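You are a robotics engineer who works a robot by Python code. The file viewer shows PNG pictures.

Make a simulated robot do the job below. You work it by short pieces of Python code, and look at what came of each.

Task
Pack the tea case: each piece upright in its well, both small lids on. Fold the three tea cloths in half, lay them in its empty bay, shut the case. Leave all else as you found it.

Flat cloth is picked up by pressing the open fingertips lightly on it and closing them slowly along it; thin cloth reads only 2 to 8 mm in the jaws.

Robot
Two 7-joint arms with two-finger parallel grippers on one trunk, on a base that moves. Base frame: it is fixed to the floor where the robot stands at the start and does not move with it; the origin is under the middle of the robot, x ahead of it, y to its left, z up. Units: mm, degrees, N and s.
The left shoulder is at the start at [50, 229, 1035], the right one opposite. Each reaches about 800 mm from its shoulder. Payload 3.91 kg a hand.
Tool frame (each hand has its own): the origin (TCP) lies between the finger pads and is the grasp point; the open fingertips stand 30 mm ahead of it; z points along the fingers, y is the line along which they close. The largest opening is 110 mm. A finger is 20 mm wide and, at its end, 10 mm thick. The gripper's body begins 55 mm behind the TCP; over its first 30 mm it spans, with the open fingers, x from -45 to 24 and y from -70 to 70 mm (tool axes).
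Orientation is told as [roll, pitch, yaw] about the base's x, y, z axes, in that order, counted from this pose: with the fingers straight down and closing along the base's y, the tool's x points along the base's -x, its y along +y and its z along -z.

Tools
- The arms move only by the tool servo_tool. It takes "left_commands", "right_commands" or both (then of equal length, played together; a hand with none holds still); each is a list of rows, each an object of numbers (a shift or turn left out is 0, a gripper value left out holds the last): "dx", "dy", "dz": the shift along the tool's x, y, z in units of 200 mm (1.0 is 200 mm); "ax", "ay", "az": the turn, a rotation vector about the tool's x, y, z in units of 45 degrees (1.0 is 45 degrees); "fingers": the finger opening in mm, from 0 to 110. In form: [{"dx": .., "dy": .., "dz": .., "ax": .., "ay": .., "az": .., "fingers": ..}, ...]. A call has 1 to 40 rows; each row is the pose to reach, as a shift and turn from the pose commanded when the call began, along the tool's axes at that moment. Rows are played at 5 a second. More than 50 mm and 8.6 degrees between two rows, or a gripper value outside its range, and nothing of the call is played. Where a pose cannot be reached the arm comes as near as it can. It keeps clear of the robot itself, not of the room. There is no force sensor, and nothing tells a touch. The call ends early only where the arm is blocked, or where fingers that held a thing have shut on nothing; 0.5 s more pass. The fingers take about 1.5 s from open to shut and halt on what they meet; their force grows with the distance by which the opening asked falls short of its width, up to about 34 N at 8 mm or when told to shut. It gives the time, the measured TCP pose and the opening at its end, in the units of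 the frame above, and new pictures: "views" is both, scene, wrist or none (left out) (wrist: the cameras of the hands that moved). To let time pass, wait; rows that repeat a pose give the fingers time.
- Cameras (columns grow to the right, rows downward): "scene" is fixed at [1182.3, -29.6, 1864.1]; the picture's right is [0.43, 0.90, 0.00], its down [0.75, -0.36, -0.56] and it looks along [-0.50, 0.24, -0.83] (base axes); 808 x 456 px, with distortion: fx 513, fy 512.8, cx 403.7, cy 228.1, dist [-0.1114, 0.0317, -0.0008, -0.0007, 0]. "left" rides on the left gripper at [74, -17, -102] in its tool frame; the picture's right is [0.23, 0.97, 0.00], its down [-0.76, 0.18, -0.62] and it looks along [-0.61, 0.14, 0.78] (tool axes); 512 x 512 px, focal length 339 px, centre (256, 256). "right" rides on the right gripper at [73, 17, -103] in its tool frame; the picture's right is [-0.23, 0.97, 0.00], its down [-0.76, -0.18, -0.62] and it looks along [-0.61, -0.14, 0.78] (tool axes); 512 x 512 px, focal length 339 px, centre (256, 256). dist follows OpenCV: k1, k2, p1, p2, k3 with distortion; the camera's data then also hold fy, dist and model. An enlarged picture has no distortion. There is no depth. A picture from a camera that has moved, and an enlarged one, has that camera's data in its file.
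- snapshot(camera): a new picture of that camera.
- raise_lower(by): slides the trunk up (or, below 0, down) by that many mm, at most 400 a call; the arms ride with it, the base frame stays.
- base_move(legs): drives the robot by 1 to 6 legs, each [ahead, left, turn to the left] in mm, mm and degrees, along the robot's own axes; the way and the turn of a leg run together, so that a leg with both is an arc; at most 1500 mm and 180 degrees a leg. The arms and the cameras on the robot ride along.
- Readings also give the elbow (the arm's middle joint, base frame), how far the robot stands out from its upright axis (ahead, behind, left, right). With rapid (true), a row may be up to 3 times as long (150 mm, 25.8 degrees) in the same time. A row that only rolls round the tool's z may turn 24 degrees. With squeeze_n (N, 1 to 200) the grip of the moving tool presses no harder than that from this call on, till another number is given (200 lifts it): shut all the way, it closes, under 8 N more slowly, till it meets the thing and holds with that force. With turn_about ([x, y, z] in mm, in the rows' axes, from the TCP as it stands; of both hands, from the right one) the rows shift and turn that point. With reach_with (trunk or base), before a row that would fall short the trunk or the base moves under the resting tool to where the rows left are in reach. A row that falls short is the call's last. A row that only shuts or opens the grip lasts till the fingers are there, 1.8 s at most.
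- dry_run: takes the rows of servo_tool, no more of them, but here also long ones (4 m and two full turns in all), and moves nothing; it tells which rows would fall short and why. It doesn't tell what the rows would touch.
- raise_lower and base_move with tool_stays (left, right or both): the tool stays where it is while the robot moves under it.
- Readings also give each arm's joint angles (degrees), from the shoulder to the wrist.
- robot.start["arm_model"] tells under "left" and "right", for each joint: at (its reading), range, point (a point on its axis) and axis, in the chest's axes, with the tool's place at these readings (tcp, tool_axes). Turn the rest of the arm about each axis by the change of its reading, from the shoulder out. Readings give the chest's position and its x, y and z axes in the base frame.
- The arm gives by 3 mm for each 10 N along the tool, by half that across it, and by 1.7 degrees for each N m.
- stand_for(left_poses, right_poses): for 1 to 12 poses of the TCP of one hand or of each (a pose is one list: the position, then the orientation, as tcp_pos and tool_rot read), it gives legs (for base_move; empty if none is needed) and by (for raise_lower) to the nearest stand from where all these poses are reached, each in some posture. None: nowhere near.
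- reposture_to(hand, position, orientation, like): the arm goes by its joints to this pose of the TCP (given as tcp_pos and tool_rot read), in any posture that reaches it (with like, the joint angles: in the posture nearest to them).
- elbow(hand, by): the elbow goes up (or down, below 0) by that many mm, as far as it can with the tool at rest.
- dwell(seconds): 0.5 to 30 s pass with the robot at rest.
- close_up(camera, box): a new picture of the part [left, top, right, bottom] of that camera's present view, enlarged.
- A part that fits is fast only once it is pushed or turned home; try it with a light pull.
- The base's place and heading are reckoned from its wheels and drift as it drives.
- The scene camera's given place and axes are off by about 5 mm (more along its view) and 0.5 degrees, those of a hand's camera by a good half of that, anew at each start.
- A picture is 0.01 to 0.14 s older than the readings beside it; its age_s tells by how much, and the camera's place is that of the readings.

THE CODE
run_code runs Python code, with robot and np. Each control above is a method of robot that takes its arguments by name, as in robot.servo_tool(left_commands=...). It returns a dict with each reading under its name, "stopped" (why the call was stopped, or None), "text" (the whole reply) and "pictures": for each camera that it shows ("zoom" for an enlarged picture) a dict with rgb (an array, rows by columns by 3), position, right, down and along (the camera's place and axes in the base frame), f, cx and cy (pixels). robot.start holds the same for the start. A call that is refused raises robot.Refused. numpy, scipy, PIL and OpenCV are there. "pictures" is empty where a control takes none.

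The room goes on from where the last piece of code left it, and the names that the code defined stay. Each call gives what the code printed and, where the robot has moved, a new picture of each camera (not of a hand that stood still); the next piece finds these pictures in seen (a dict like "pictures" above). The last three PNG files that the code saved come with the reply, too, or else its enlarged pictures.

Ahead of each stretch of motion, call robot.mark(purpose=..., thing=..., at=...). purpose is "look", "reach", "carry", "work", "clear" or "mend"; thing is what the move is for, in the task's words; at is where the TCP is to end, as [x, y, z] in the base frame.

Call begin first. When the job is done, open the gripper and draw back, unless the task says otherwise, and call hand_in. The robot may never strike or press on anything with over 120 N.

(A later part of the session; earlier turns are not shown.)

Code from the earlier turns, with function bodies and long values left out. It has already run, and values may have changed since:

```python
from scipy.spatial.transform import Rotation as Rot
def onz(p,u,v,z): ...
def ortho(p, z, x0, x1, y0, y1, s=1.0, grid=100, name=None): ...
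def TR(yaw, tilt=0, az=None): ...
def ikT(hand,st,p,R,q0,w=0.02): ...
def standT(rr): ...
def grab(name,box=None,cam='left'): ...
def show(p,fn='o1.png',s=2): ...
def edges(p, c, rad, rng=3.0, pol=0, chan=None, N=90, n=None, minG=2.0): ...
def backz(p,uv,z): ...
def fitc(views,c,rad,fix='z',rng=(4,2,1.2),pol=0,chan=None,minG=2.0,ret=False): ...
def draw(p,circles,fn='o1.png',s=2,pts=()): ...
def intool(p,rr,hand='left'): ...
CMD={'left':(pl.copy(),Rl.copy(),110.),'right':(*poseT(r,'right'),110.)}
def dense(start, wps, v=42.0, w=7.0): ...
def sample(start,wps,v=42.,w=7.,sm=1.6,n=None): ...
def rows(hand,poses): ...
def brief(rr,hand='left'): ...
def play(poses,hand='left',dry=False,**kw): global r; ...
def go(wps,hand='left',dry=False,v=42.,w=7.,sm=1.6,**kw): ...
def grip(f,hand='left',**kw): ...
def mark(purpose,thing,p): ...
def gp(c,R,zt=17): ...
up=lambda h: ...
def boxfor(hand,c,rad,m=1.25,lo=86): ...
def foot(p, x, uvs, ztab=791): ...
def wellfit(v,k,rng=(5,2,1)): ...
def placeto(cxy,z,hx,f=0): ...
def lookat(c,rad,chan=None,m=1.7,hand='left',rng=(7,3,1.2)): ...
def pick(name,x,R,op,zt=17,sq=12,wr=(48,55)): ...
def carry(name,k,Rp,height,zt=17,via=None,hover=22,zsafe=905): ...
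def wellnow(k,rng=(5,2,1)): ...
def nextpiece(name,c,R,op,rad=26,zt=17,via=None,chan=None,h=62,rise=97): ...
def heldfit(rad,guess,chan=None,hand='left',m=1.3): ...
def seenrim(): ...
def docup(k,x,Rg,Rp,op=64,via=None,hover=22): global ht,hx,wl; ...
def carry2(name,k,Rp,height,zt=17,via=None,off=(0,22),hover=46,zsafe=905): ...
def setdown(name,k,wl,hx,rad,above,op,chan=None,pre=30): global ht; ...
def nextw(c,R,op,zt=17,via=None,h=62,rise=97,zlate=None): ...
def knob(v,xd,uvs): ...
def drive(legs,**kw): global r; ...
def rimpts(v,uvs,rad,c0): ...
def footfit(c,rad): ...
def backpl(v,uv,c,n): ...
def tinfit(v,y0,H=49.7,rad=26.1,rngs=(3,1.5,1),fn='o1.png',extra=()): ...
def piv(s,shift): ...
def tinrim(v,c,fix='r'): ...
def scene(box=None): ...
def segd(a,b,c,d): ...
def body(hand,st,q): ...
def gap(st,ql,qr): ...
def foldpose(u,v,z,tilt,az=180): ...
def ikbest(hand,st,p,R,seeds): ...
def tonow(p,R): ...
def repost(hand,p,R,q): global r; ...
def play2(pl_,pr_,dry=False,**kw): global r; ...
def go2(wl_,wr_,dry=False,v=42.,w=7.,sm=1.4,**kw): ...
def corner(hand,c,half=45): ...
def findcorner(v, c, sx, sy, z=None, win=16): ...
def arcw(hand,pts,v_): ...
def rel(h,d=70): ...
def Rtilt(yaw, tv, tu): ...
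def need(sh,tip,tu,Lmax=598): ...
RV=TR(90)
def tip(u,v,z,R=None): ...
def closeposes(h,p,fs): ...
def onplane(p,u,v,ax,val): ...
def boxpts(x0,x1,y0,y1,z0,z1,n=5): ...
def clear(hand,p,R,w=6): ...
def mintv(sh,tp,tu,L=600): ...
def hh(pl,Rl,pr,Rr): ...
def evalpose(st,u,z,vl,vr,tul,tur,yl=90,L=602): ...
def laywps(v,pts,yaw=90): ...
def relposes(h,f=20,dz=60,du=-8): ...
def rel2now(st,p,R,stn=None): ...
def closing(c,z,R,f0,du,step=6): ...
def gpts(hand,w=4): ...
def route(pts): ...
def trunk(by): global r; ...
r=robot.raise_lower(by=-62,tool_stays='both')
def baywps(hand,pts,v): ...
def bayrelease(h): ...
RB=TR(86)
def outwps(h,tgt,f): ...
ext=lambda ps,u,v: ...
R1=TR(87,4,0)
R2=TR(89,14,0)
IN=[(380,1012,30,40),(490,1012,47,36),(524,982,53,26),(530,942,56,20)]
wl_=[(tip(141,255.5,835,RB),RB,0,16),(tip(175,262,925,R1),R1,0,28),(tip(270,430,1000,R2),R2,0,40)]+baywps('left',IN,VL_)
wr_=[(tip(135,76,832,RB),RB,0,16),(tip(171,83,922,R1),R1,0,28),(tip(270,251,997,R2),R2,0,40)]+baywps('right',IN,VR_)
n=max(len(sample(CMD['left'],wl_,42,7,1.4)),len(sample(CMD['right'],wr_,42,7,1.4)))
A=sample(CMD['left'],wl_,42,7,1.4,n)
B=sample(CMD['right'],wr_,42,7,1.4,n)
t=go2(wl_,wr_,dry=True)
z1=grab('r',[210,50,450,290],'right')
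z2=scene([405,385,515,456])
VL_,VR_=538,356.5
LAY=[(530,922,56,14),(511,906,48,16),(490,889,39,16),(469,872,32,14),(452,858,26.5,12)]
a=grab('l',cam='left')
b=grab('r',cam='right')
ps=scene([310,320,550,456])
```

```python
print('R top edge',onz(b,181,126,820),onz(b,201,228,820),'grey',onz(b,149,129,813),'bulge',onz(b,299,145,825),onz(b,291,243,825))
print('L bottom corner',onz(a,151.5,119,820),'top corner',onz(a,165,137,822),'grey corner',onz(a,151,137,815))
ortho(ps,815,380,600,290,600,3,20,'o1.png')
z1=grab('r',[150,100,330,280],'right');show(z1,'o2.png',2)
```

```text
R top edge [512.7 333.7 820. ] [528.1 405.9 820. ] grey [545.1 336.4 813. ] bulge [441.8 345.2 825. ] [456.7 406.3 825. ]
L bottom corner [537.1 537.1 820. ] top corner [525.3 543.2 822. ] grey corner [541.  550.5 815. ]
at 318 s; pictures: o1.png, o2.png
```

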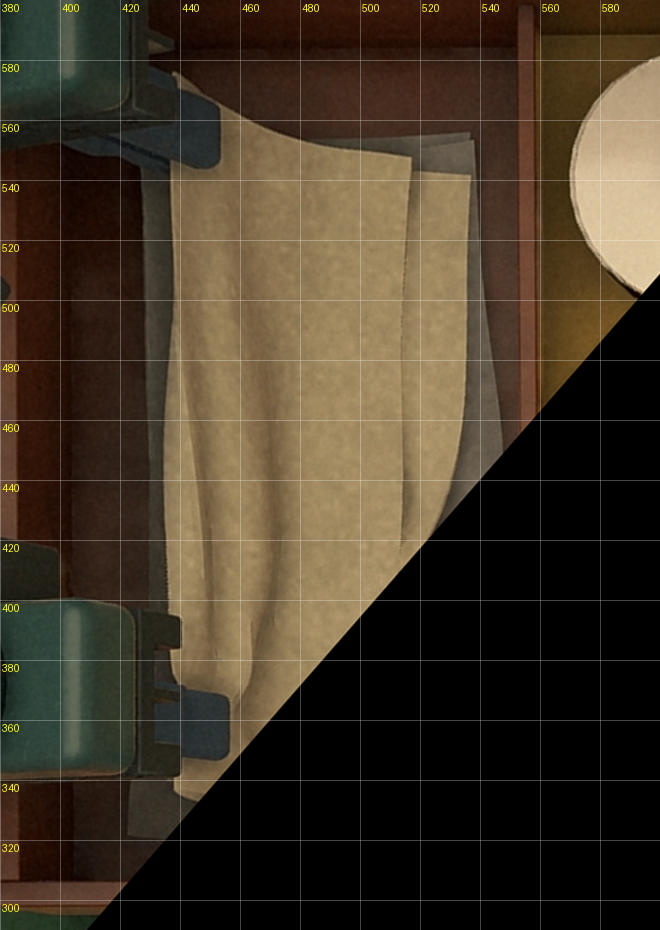

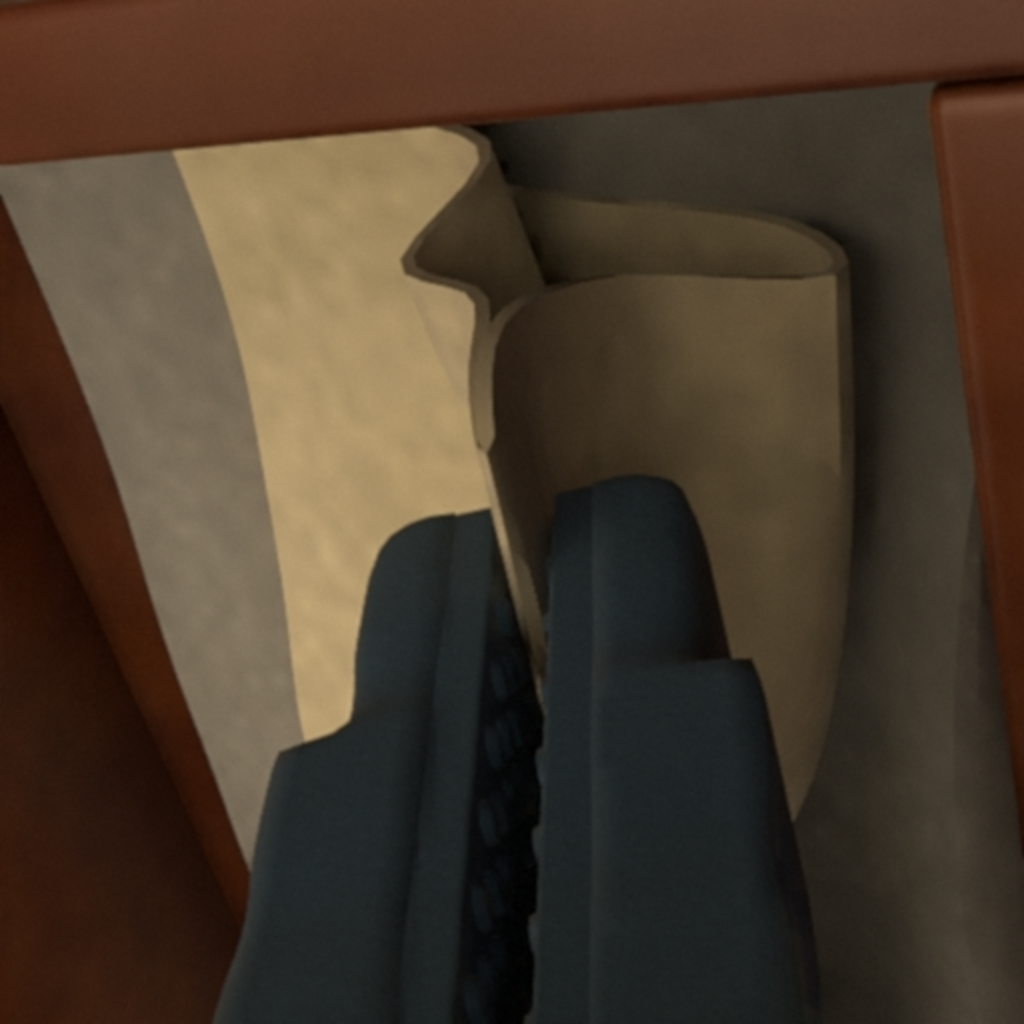

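```python
def W(hand,u,z,t,sp,v):
    return baywps(hand,[(u,z,t,sp)],v)[0]
wl_=[W('left',470,900,33,22,VL_),W('left',505,945,48,24,VL_),W('left',543,948,63,20,VL_)]
wr_=[W('right',472,900,34,22,VR_),W('right',510,945,51,24,VR_),W('right',552,946,69,20,VR_)]
t=go2(wl_,wr_,dry=True)
for w in wr_: print(clear('right',w[0],w[1]),ikT('right',standT(r),w[0],w[1],qh_right)[0].round())
if 'every row' in t:
    mark('mend','beige tea cloth',wl_[-1][0])
    go2(wl_,wr_,sm=1.4)
    a=grab('l',cam='left');b=grab('r',cam='right');show(a,'o1.png',1.7);show(b,'o2.png',1.7)
    ps=scene([310,320,550,456]);show(ps,'o3.png',1.5)
```

```text
9 every row is in reach
(36, 'front') [ 85.  -1. -75.  26.  58. -62. -60.]
(58, 'front') [ 85.   3. -78.  35.  47. -51. -48.]
(44, 'front') [ 83.  -2. -87.  24.  29. -29. -28.]
t=319.8 left tcp [512.8 536.  962.3] err [-0.5 -2.  -2.3] 0.7 w 2.7 q [ 86.   1. -90.  30.  42. -36. 144.] elb [  72.  661. 1070.] chest z 1093.6 
t=319.8 right tcp [524.  356.5 957. ] err [ 0.1 -0.   0.2] 0.2 w 2.9 q [ 81.  -2. -79.  24.  24. -30. -32.] elb [  68.  246. 1050.] chest z 1093.6
at 321 s; pictures: scene, right, left, o1.png, o2.png, o3.png
```

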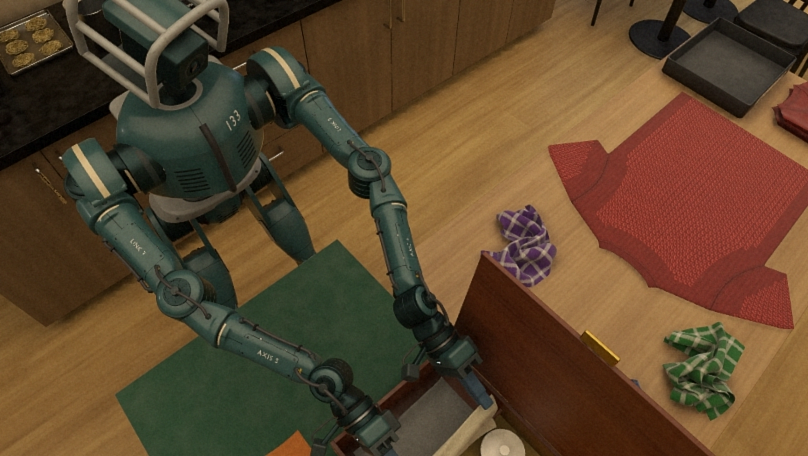

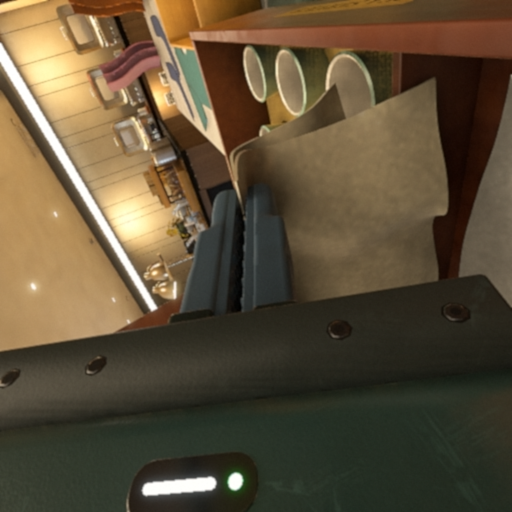

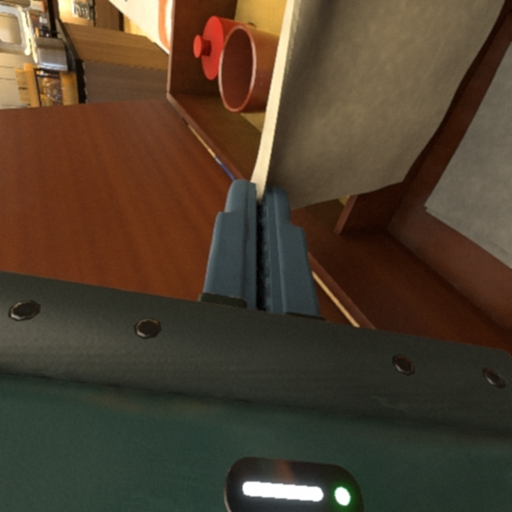

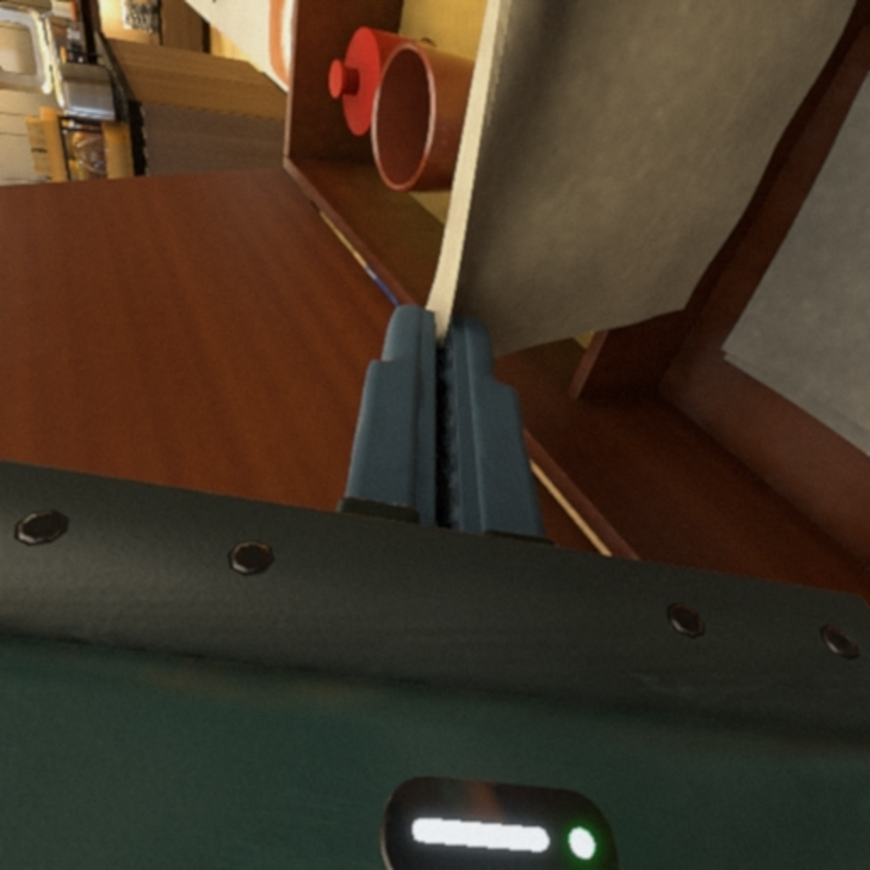

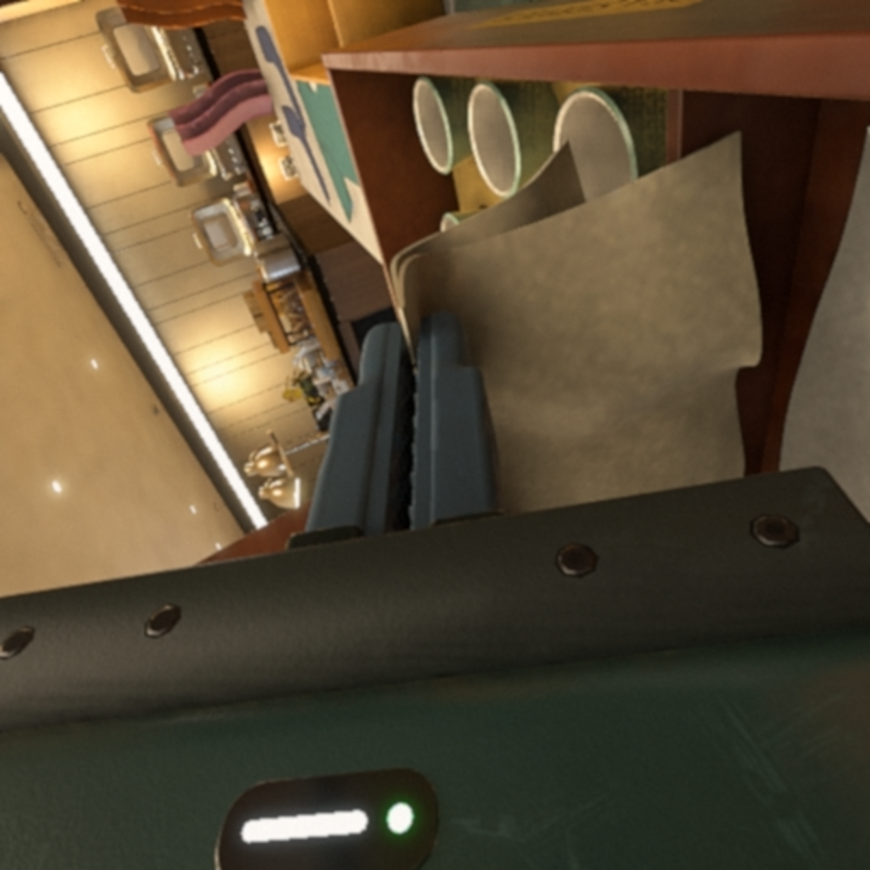

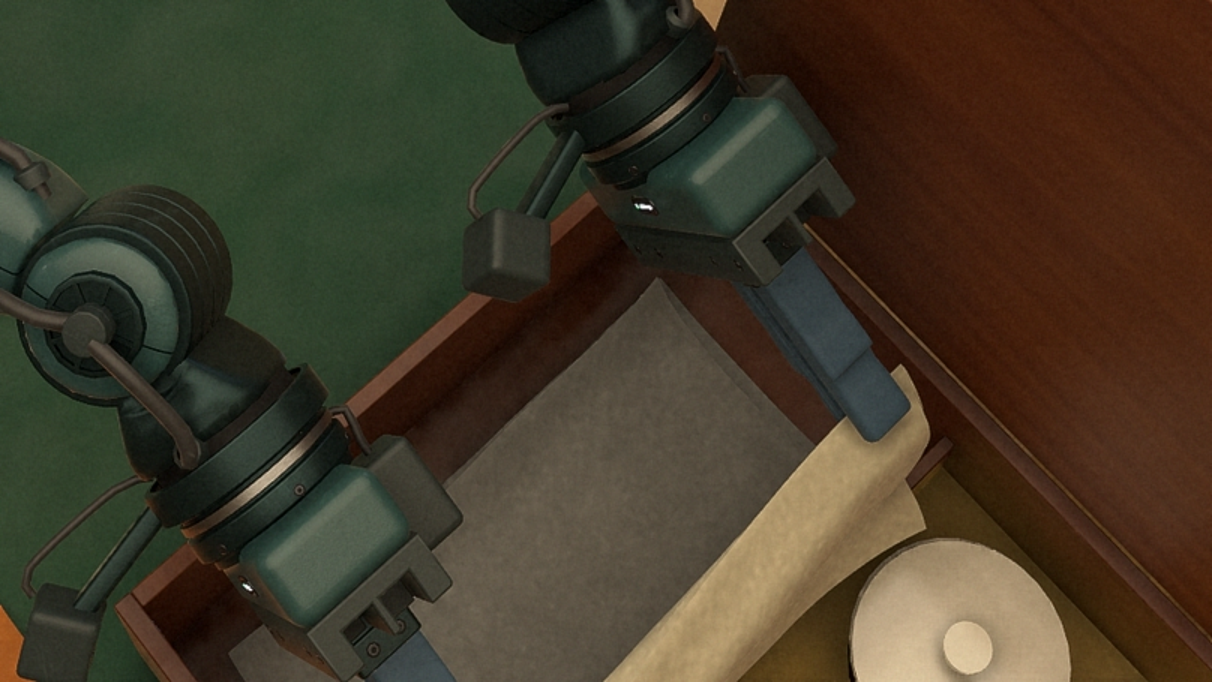

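```python
wl_=[W('left',540,925,61,14,VL_),W('left',517,908,50,16,VL_),W('left',493,891,40,16,VL_),W('left',470,873,32,14,VL_),W('left',452,858,26.5,12,VL_)]
wr_=[W('right',547,925,66,14,VR_),W('right',521,908,53,16,VR_),W('right',495,891,41,16,VR_),W('right',471,873,32,14,VR_),W('right',452,858,26.5,12,VR_)]
print([clear('right',w[0],w[1]) for w in wr_])
t=go2(wl_,wr_,dry=True,sm=1.2)
if 'every row' in t:
    mark('mend','beige tea cloth',wl_[-1][0])
    go2(wl_,wr_,sm=1.2)
    a=grab('l',cam='left');b=grab('r',cam='right');show(a,'o1.png',1.7)
    z1=grab('r',[130,100,330,300],'right');show(z1,'o2.png',1.7)
    ps=scene([310,320,550,456]);show(ps,'o3.png',1.5)
```

```text
[(32, 'front'), (30, 'left'), (32, 'left'), (24, 'left'), (4, 'left')]
10 every row is in reach
t=323.5 left tcp [435.3 536.6 886.5] err [-0.3 -1.4 -1.3] 0.4 w 2.7 q [ 84.  -2. -78.  22.  64. -66. 117.] elb [  69.  642. 1065.] chest z 1093.6 
t=323.5 right tcp [438.2 357.2 886.2] err [-0.4  0.7  1.4] 0.1 w 2.9 q [ 83.  -6. -66.  17.  54. -66. -66.] elb [  67.  265. 1063.] chest z 1093.6
at 323 s; pictures: scene, right, left, o1.png, o2.png, o3.png
```

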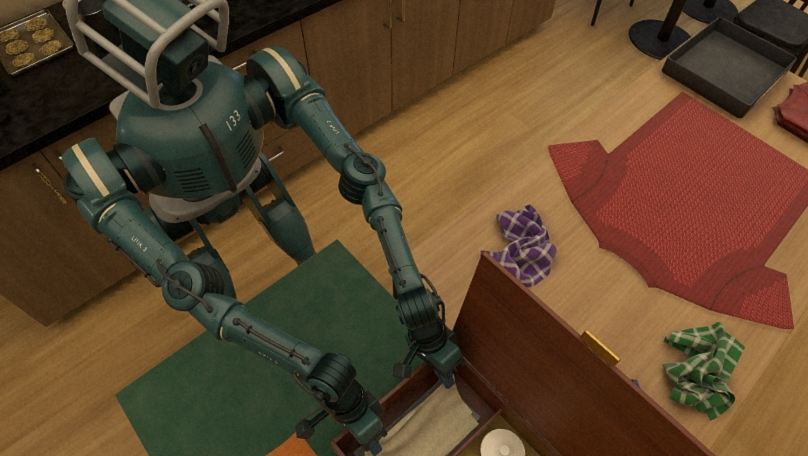

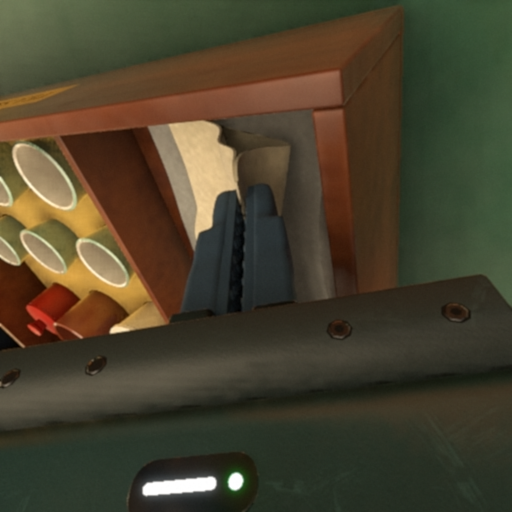

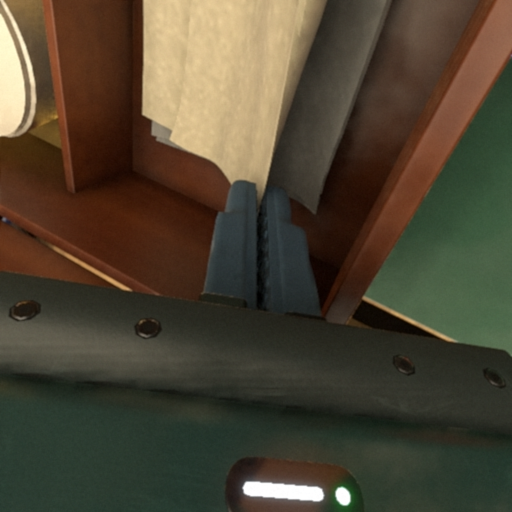

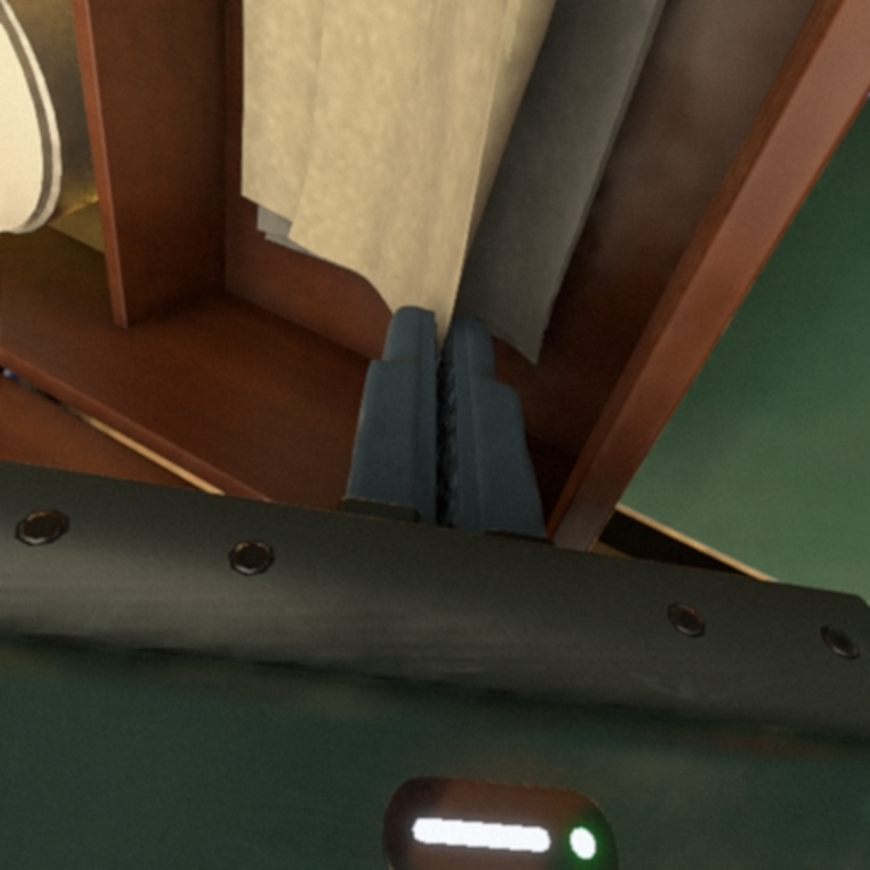

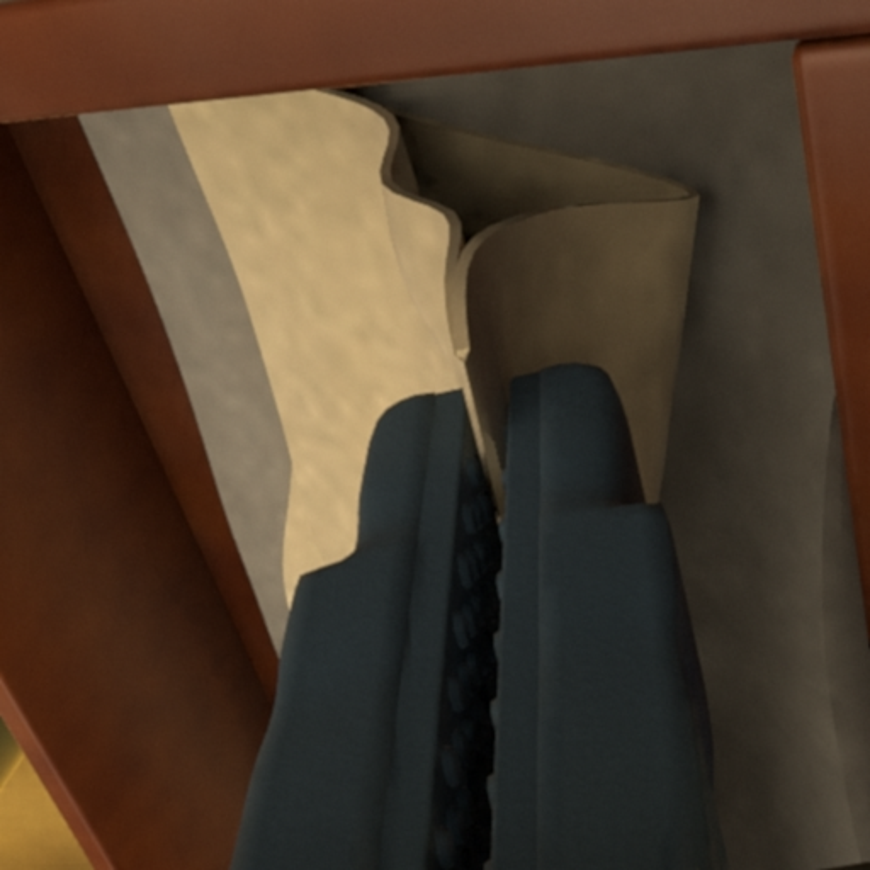

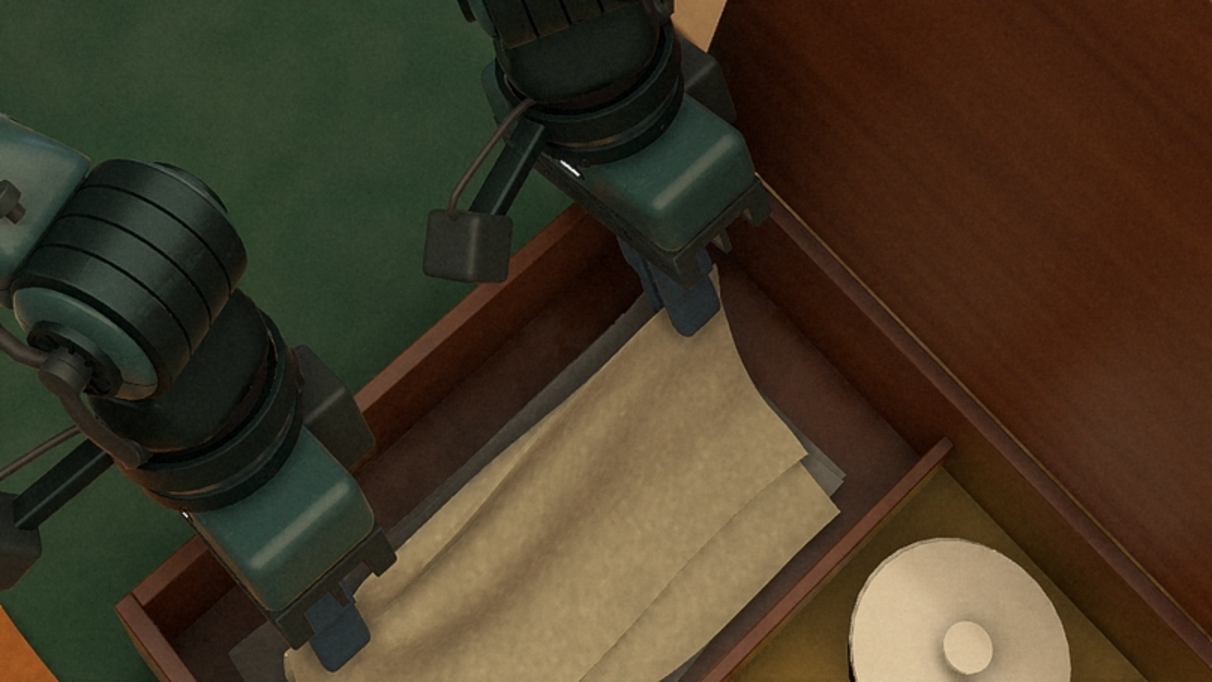

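```python
wl_=[W('left',472,898,33,24,VL_),W('left',508,932,48,24,VL_),W('left',536,930,60,18,VL_),W('left',534,908,59,12,VL_),W('left',513,889,49,14,VL_),W('left',491,869,40,14,VL_),W('left',469,851,32,12,VL_)]
wr_=[W('right',474,898,34,24,VR_),W('right',513,932,52,24,VR_),W('right',547,928,67,18,VR_),W('right',545,905,66,12,VR_),W('right',519,890,53,14,VR_),W('right',490,874,40,14,VR_),W('right',457,855,28,12,VR_)]
print([clear('right',w[0],w[1]) for w in wr_]);print([clear('left',w[0]+[3,0,-3],w[1]) for w in wl_])
# same timing for both hands
def sync(wl_,wr_):
    L=[];Rr=[];pl0,pr0=CMD['left'],CMD['right']
    for x,y in zip(wl_,wr_):
        d=lambda p,q:max(np.linalg.norm(q[0]-p[0])/q[3],np.degrees(Rot.from_matrix(q[1]@p[1].T).magnitude())/6.5)
        tt=max(d(pl0,x),d(pr0,y))
        L.append((x[0],x[1],x[2],max(np.linalg.norm(x[0]-pl0[0]),1e-3)/tt));Rr.append((y[0],y[1],y[2],max(np.linalg.norm(y[0]-pr0[0]),1e-3)/tt));pl0,pr0=x,y
    return L,Rr
wl_,wr_=sync(wl_,wr_)
t=go2(wl_,wr_,dry=True,sm=1.0)
if 'every row' in t:
    mark('mend','beige tea cloth',wl_[-1][0])
    go2(wl_,wr_,sm=1.0)
    a=grab('l',cam='left');b=grab('r',cam='right');show(a,'o1.png',1.7)
    z1=grab('r',[130,100,330,300],'right');show(z1,'o2.png',1.7)
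    ps=scene([310,320,550,456]);show(ps,'o3.png',1.5)
```

```text
[(36, 'front'), (48, 'front'), (32, 'front'), (17, 'left'), (13, 'left'), (19, 'left'), (7, 'left')]
[(18, 'lid'), (18, 'lid'), (14, 'lid'), (10, 'lid'), (10, 'lid'), (9, 'lid'), (9, 'lid')]
17 every row is in reach
t=327.4 left tcp [450.3 536.4 877.7] err [ 0.2 -1.6 -1.7] 0.4 w 2.7 q [ 83.  -3. -79.  22.  63. -59. 118.] elb [  69.  640. 1058.] chest z 1093.9 
t=327.4 right tcp [442.4 357.  882.2] err [-0.6  0.5  0.7] 0.3 w 2.8 q [ 82.  -5. -66.  18.  53. -64. -66.] elb [  68.  263. 1059.] chest z 1093.9
at 327 s; pictures: scene, right, left, o1.png, o2.png, o3.png
```

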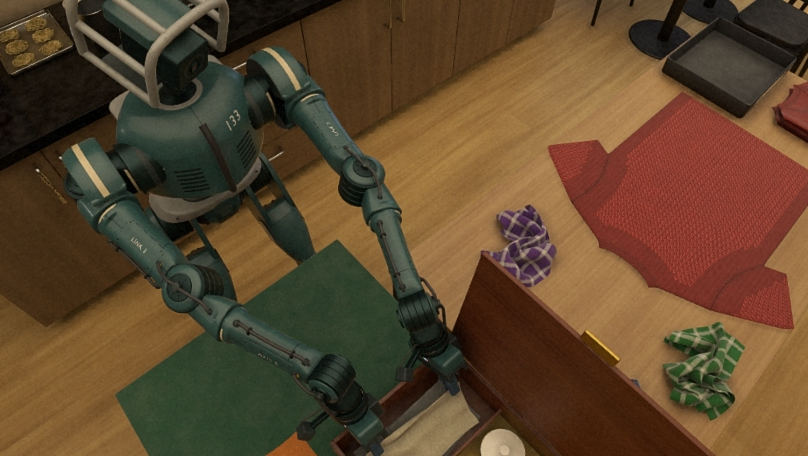

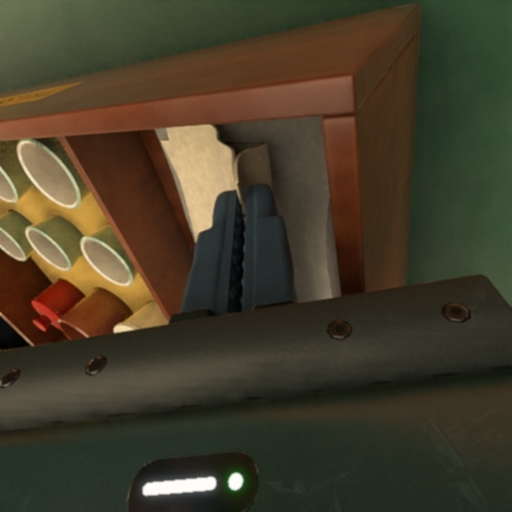

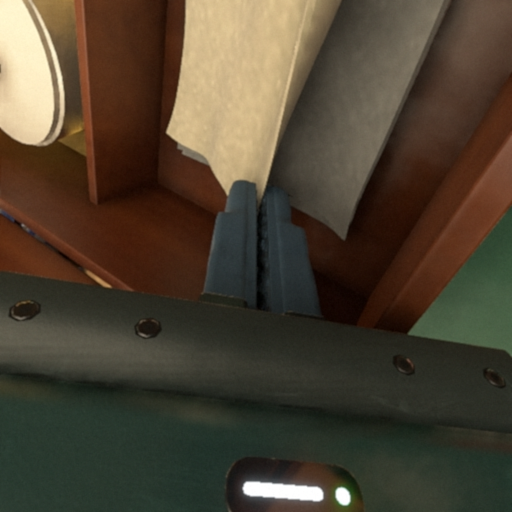

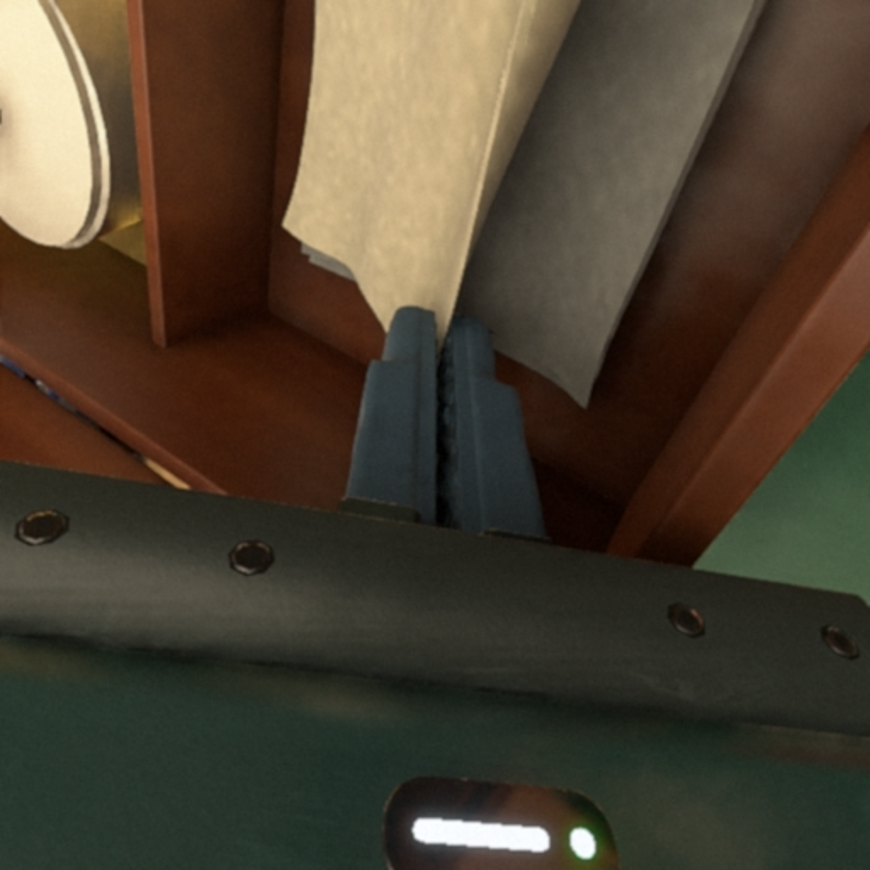

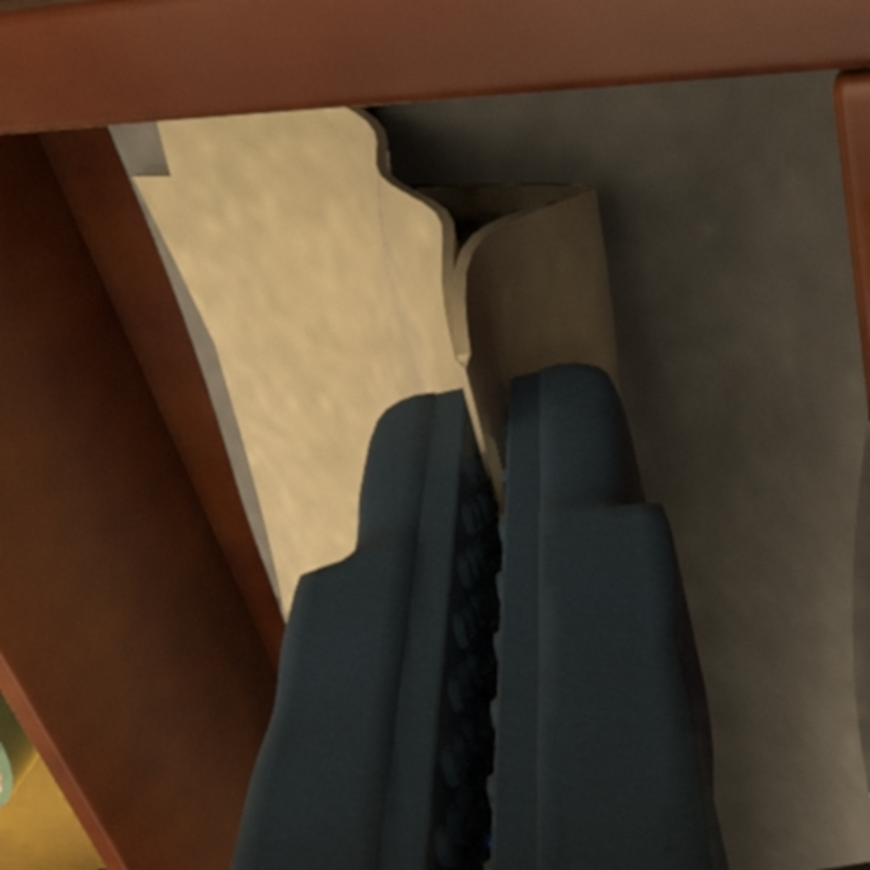

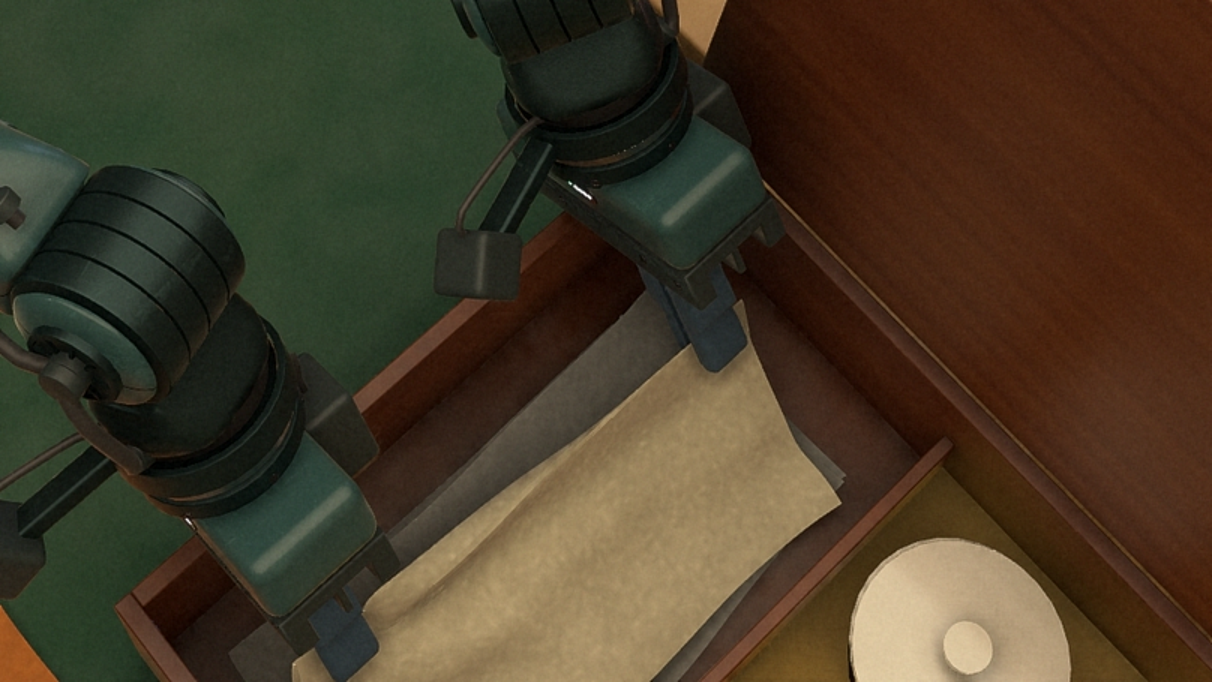

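```python
def outwps(h,v_end):
    p,R,_=CMD[h];v=p[1];R2=TR(90,22,0)
    return [(p+np.array([1,0,32]),R,16,22),(tip(432,v,928,R2),R2,22,28),(tip(340,v,945,TR(90,12,0)),TR(90,12,0),50,40),(tip(178,v_end,930,RV),RV,54,42)]
s1,s2=bayrelease('left'),bayrelease('right')
wl_,wr_=outwps('left',540),outwps('right',350)
n=max(len(sample(s1,wl_,42,7,1.3)),len(sample(s2,wr_,42,7,1.3)))
pl_=[s1,s1]+sample(s1,wl_,42,7,1.3,n);pr_=[s2,s2]+sample(s2,wr_,42,7,1.3,n)
t=play2(pl_,pr_,dry=True)
if 'every row' in t:
    mark('clear','beige tea cloth',pl_[-1][0])
    play2(pl_,pr_)
    ps=scene([320,340,520,456]);show(ps,'o3.png',1.7)
    ortho(ps,820,380,600,290,600,3,20,'o1.png')
```

```text
13 every row is in reach
t=330.4 left tcp [177.8 537.8 960.4] err [-0.2 -2.2  0.4] 0.5 w 53.3 q [  88.   27.  -77.   95.   89. -103.  157.] elb [  47.  799. 1088.] chest z 1095.2 
t=330.4 right tcp [177.5 349.5 960.9] err [-0.5 -0.5  0.9] 0.2 w 53.6 q [  88.   28.  -78.   96.   90. -101.  -23.] elb [  44.   86. 1092.] chest z 1095.2
at 330 s; pictures: scene, right, left, o3.png, o1.png
```

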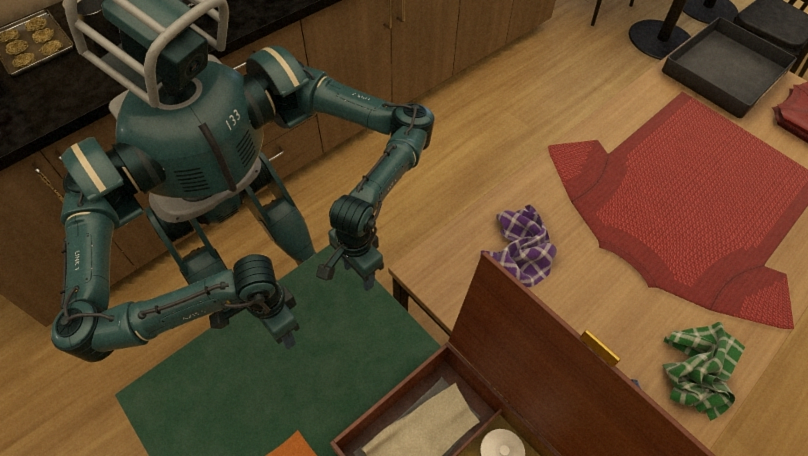

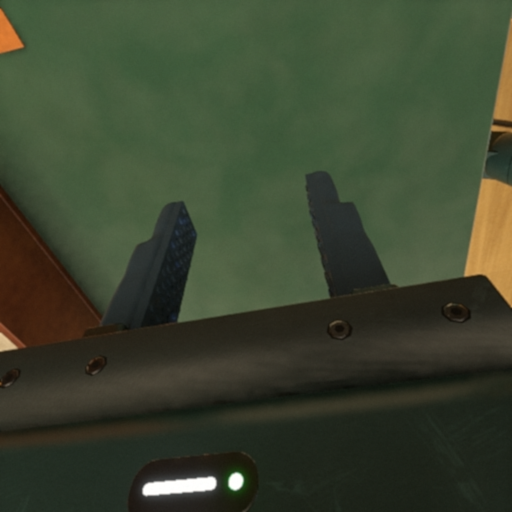

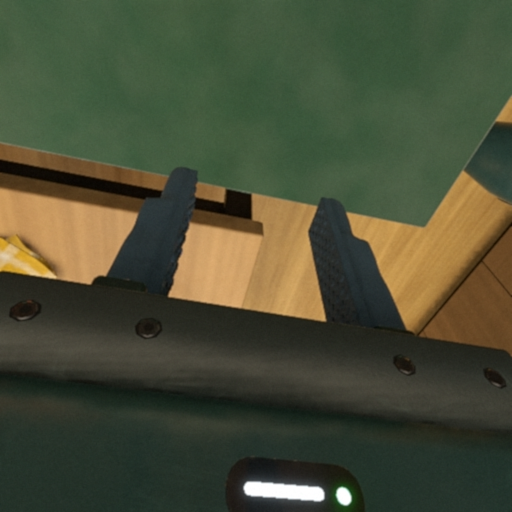

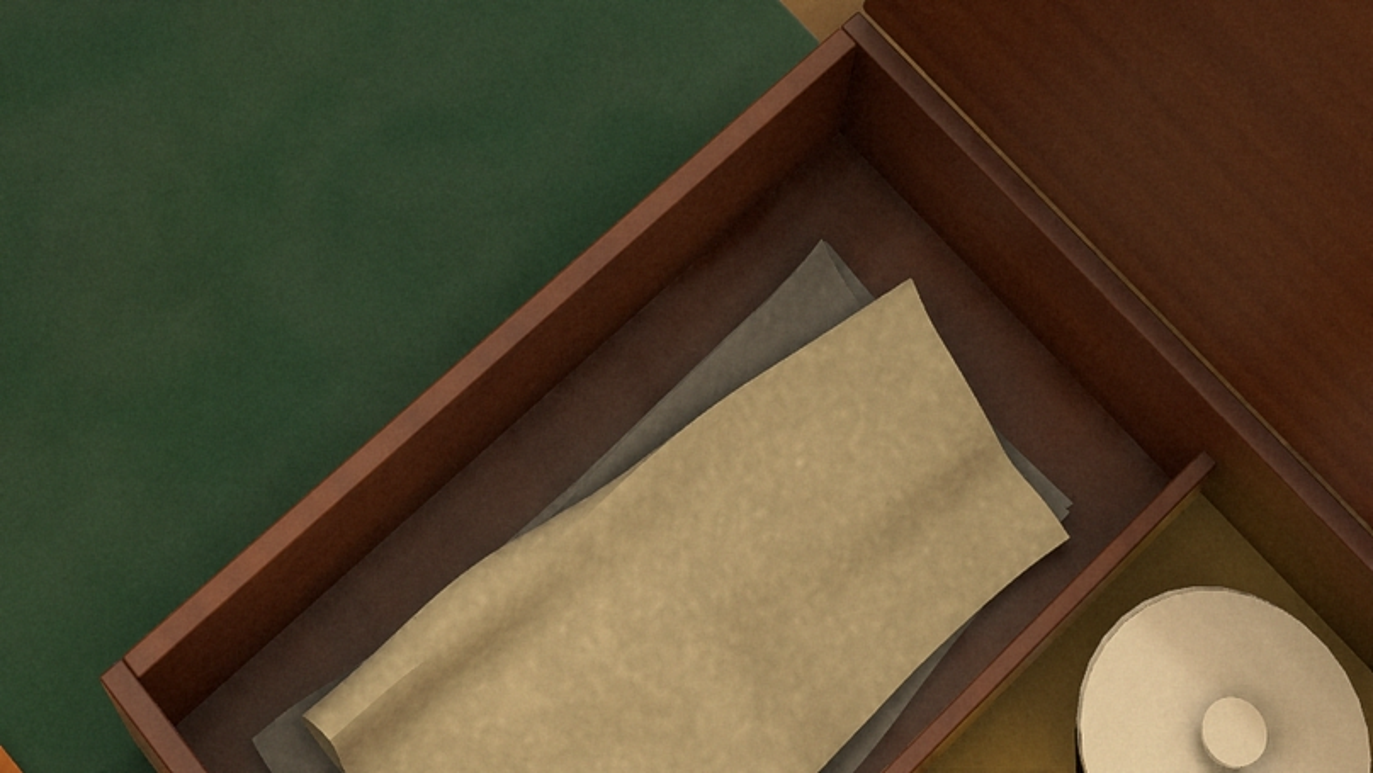

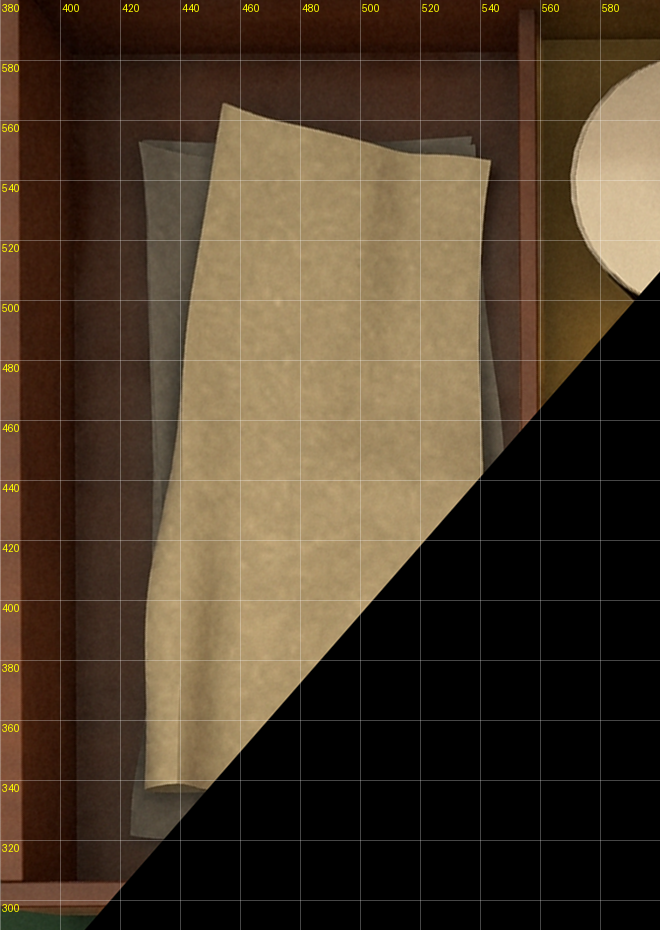

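```python
z=scene([430,375,500,440]);
im=z['rgb'].astype(float);im=np.clip((im-20)*1.55,0,255).astype(np.uint8);z2=dict(z);z2['rgb']=im;show(z2,'o1.png',2.0)
z=scene([350,410,470,456]);im=z['rgb'].astype(float);im=np.clip((im-20)*1.55,0,255).astype(np.uint8);z2=dict(z);z2['rgb']=im;show(z2,'o2.png',1.7)
```

```text
at 330 s; pictures: o1.png, o2.png
```

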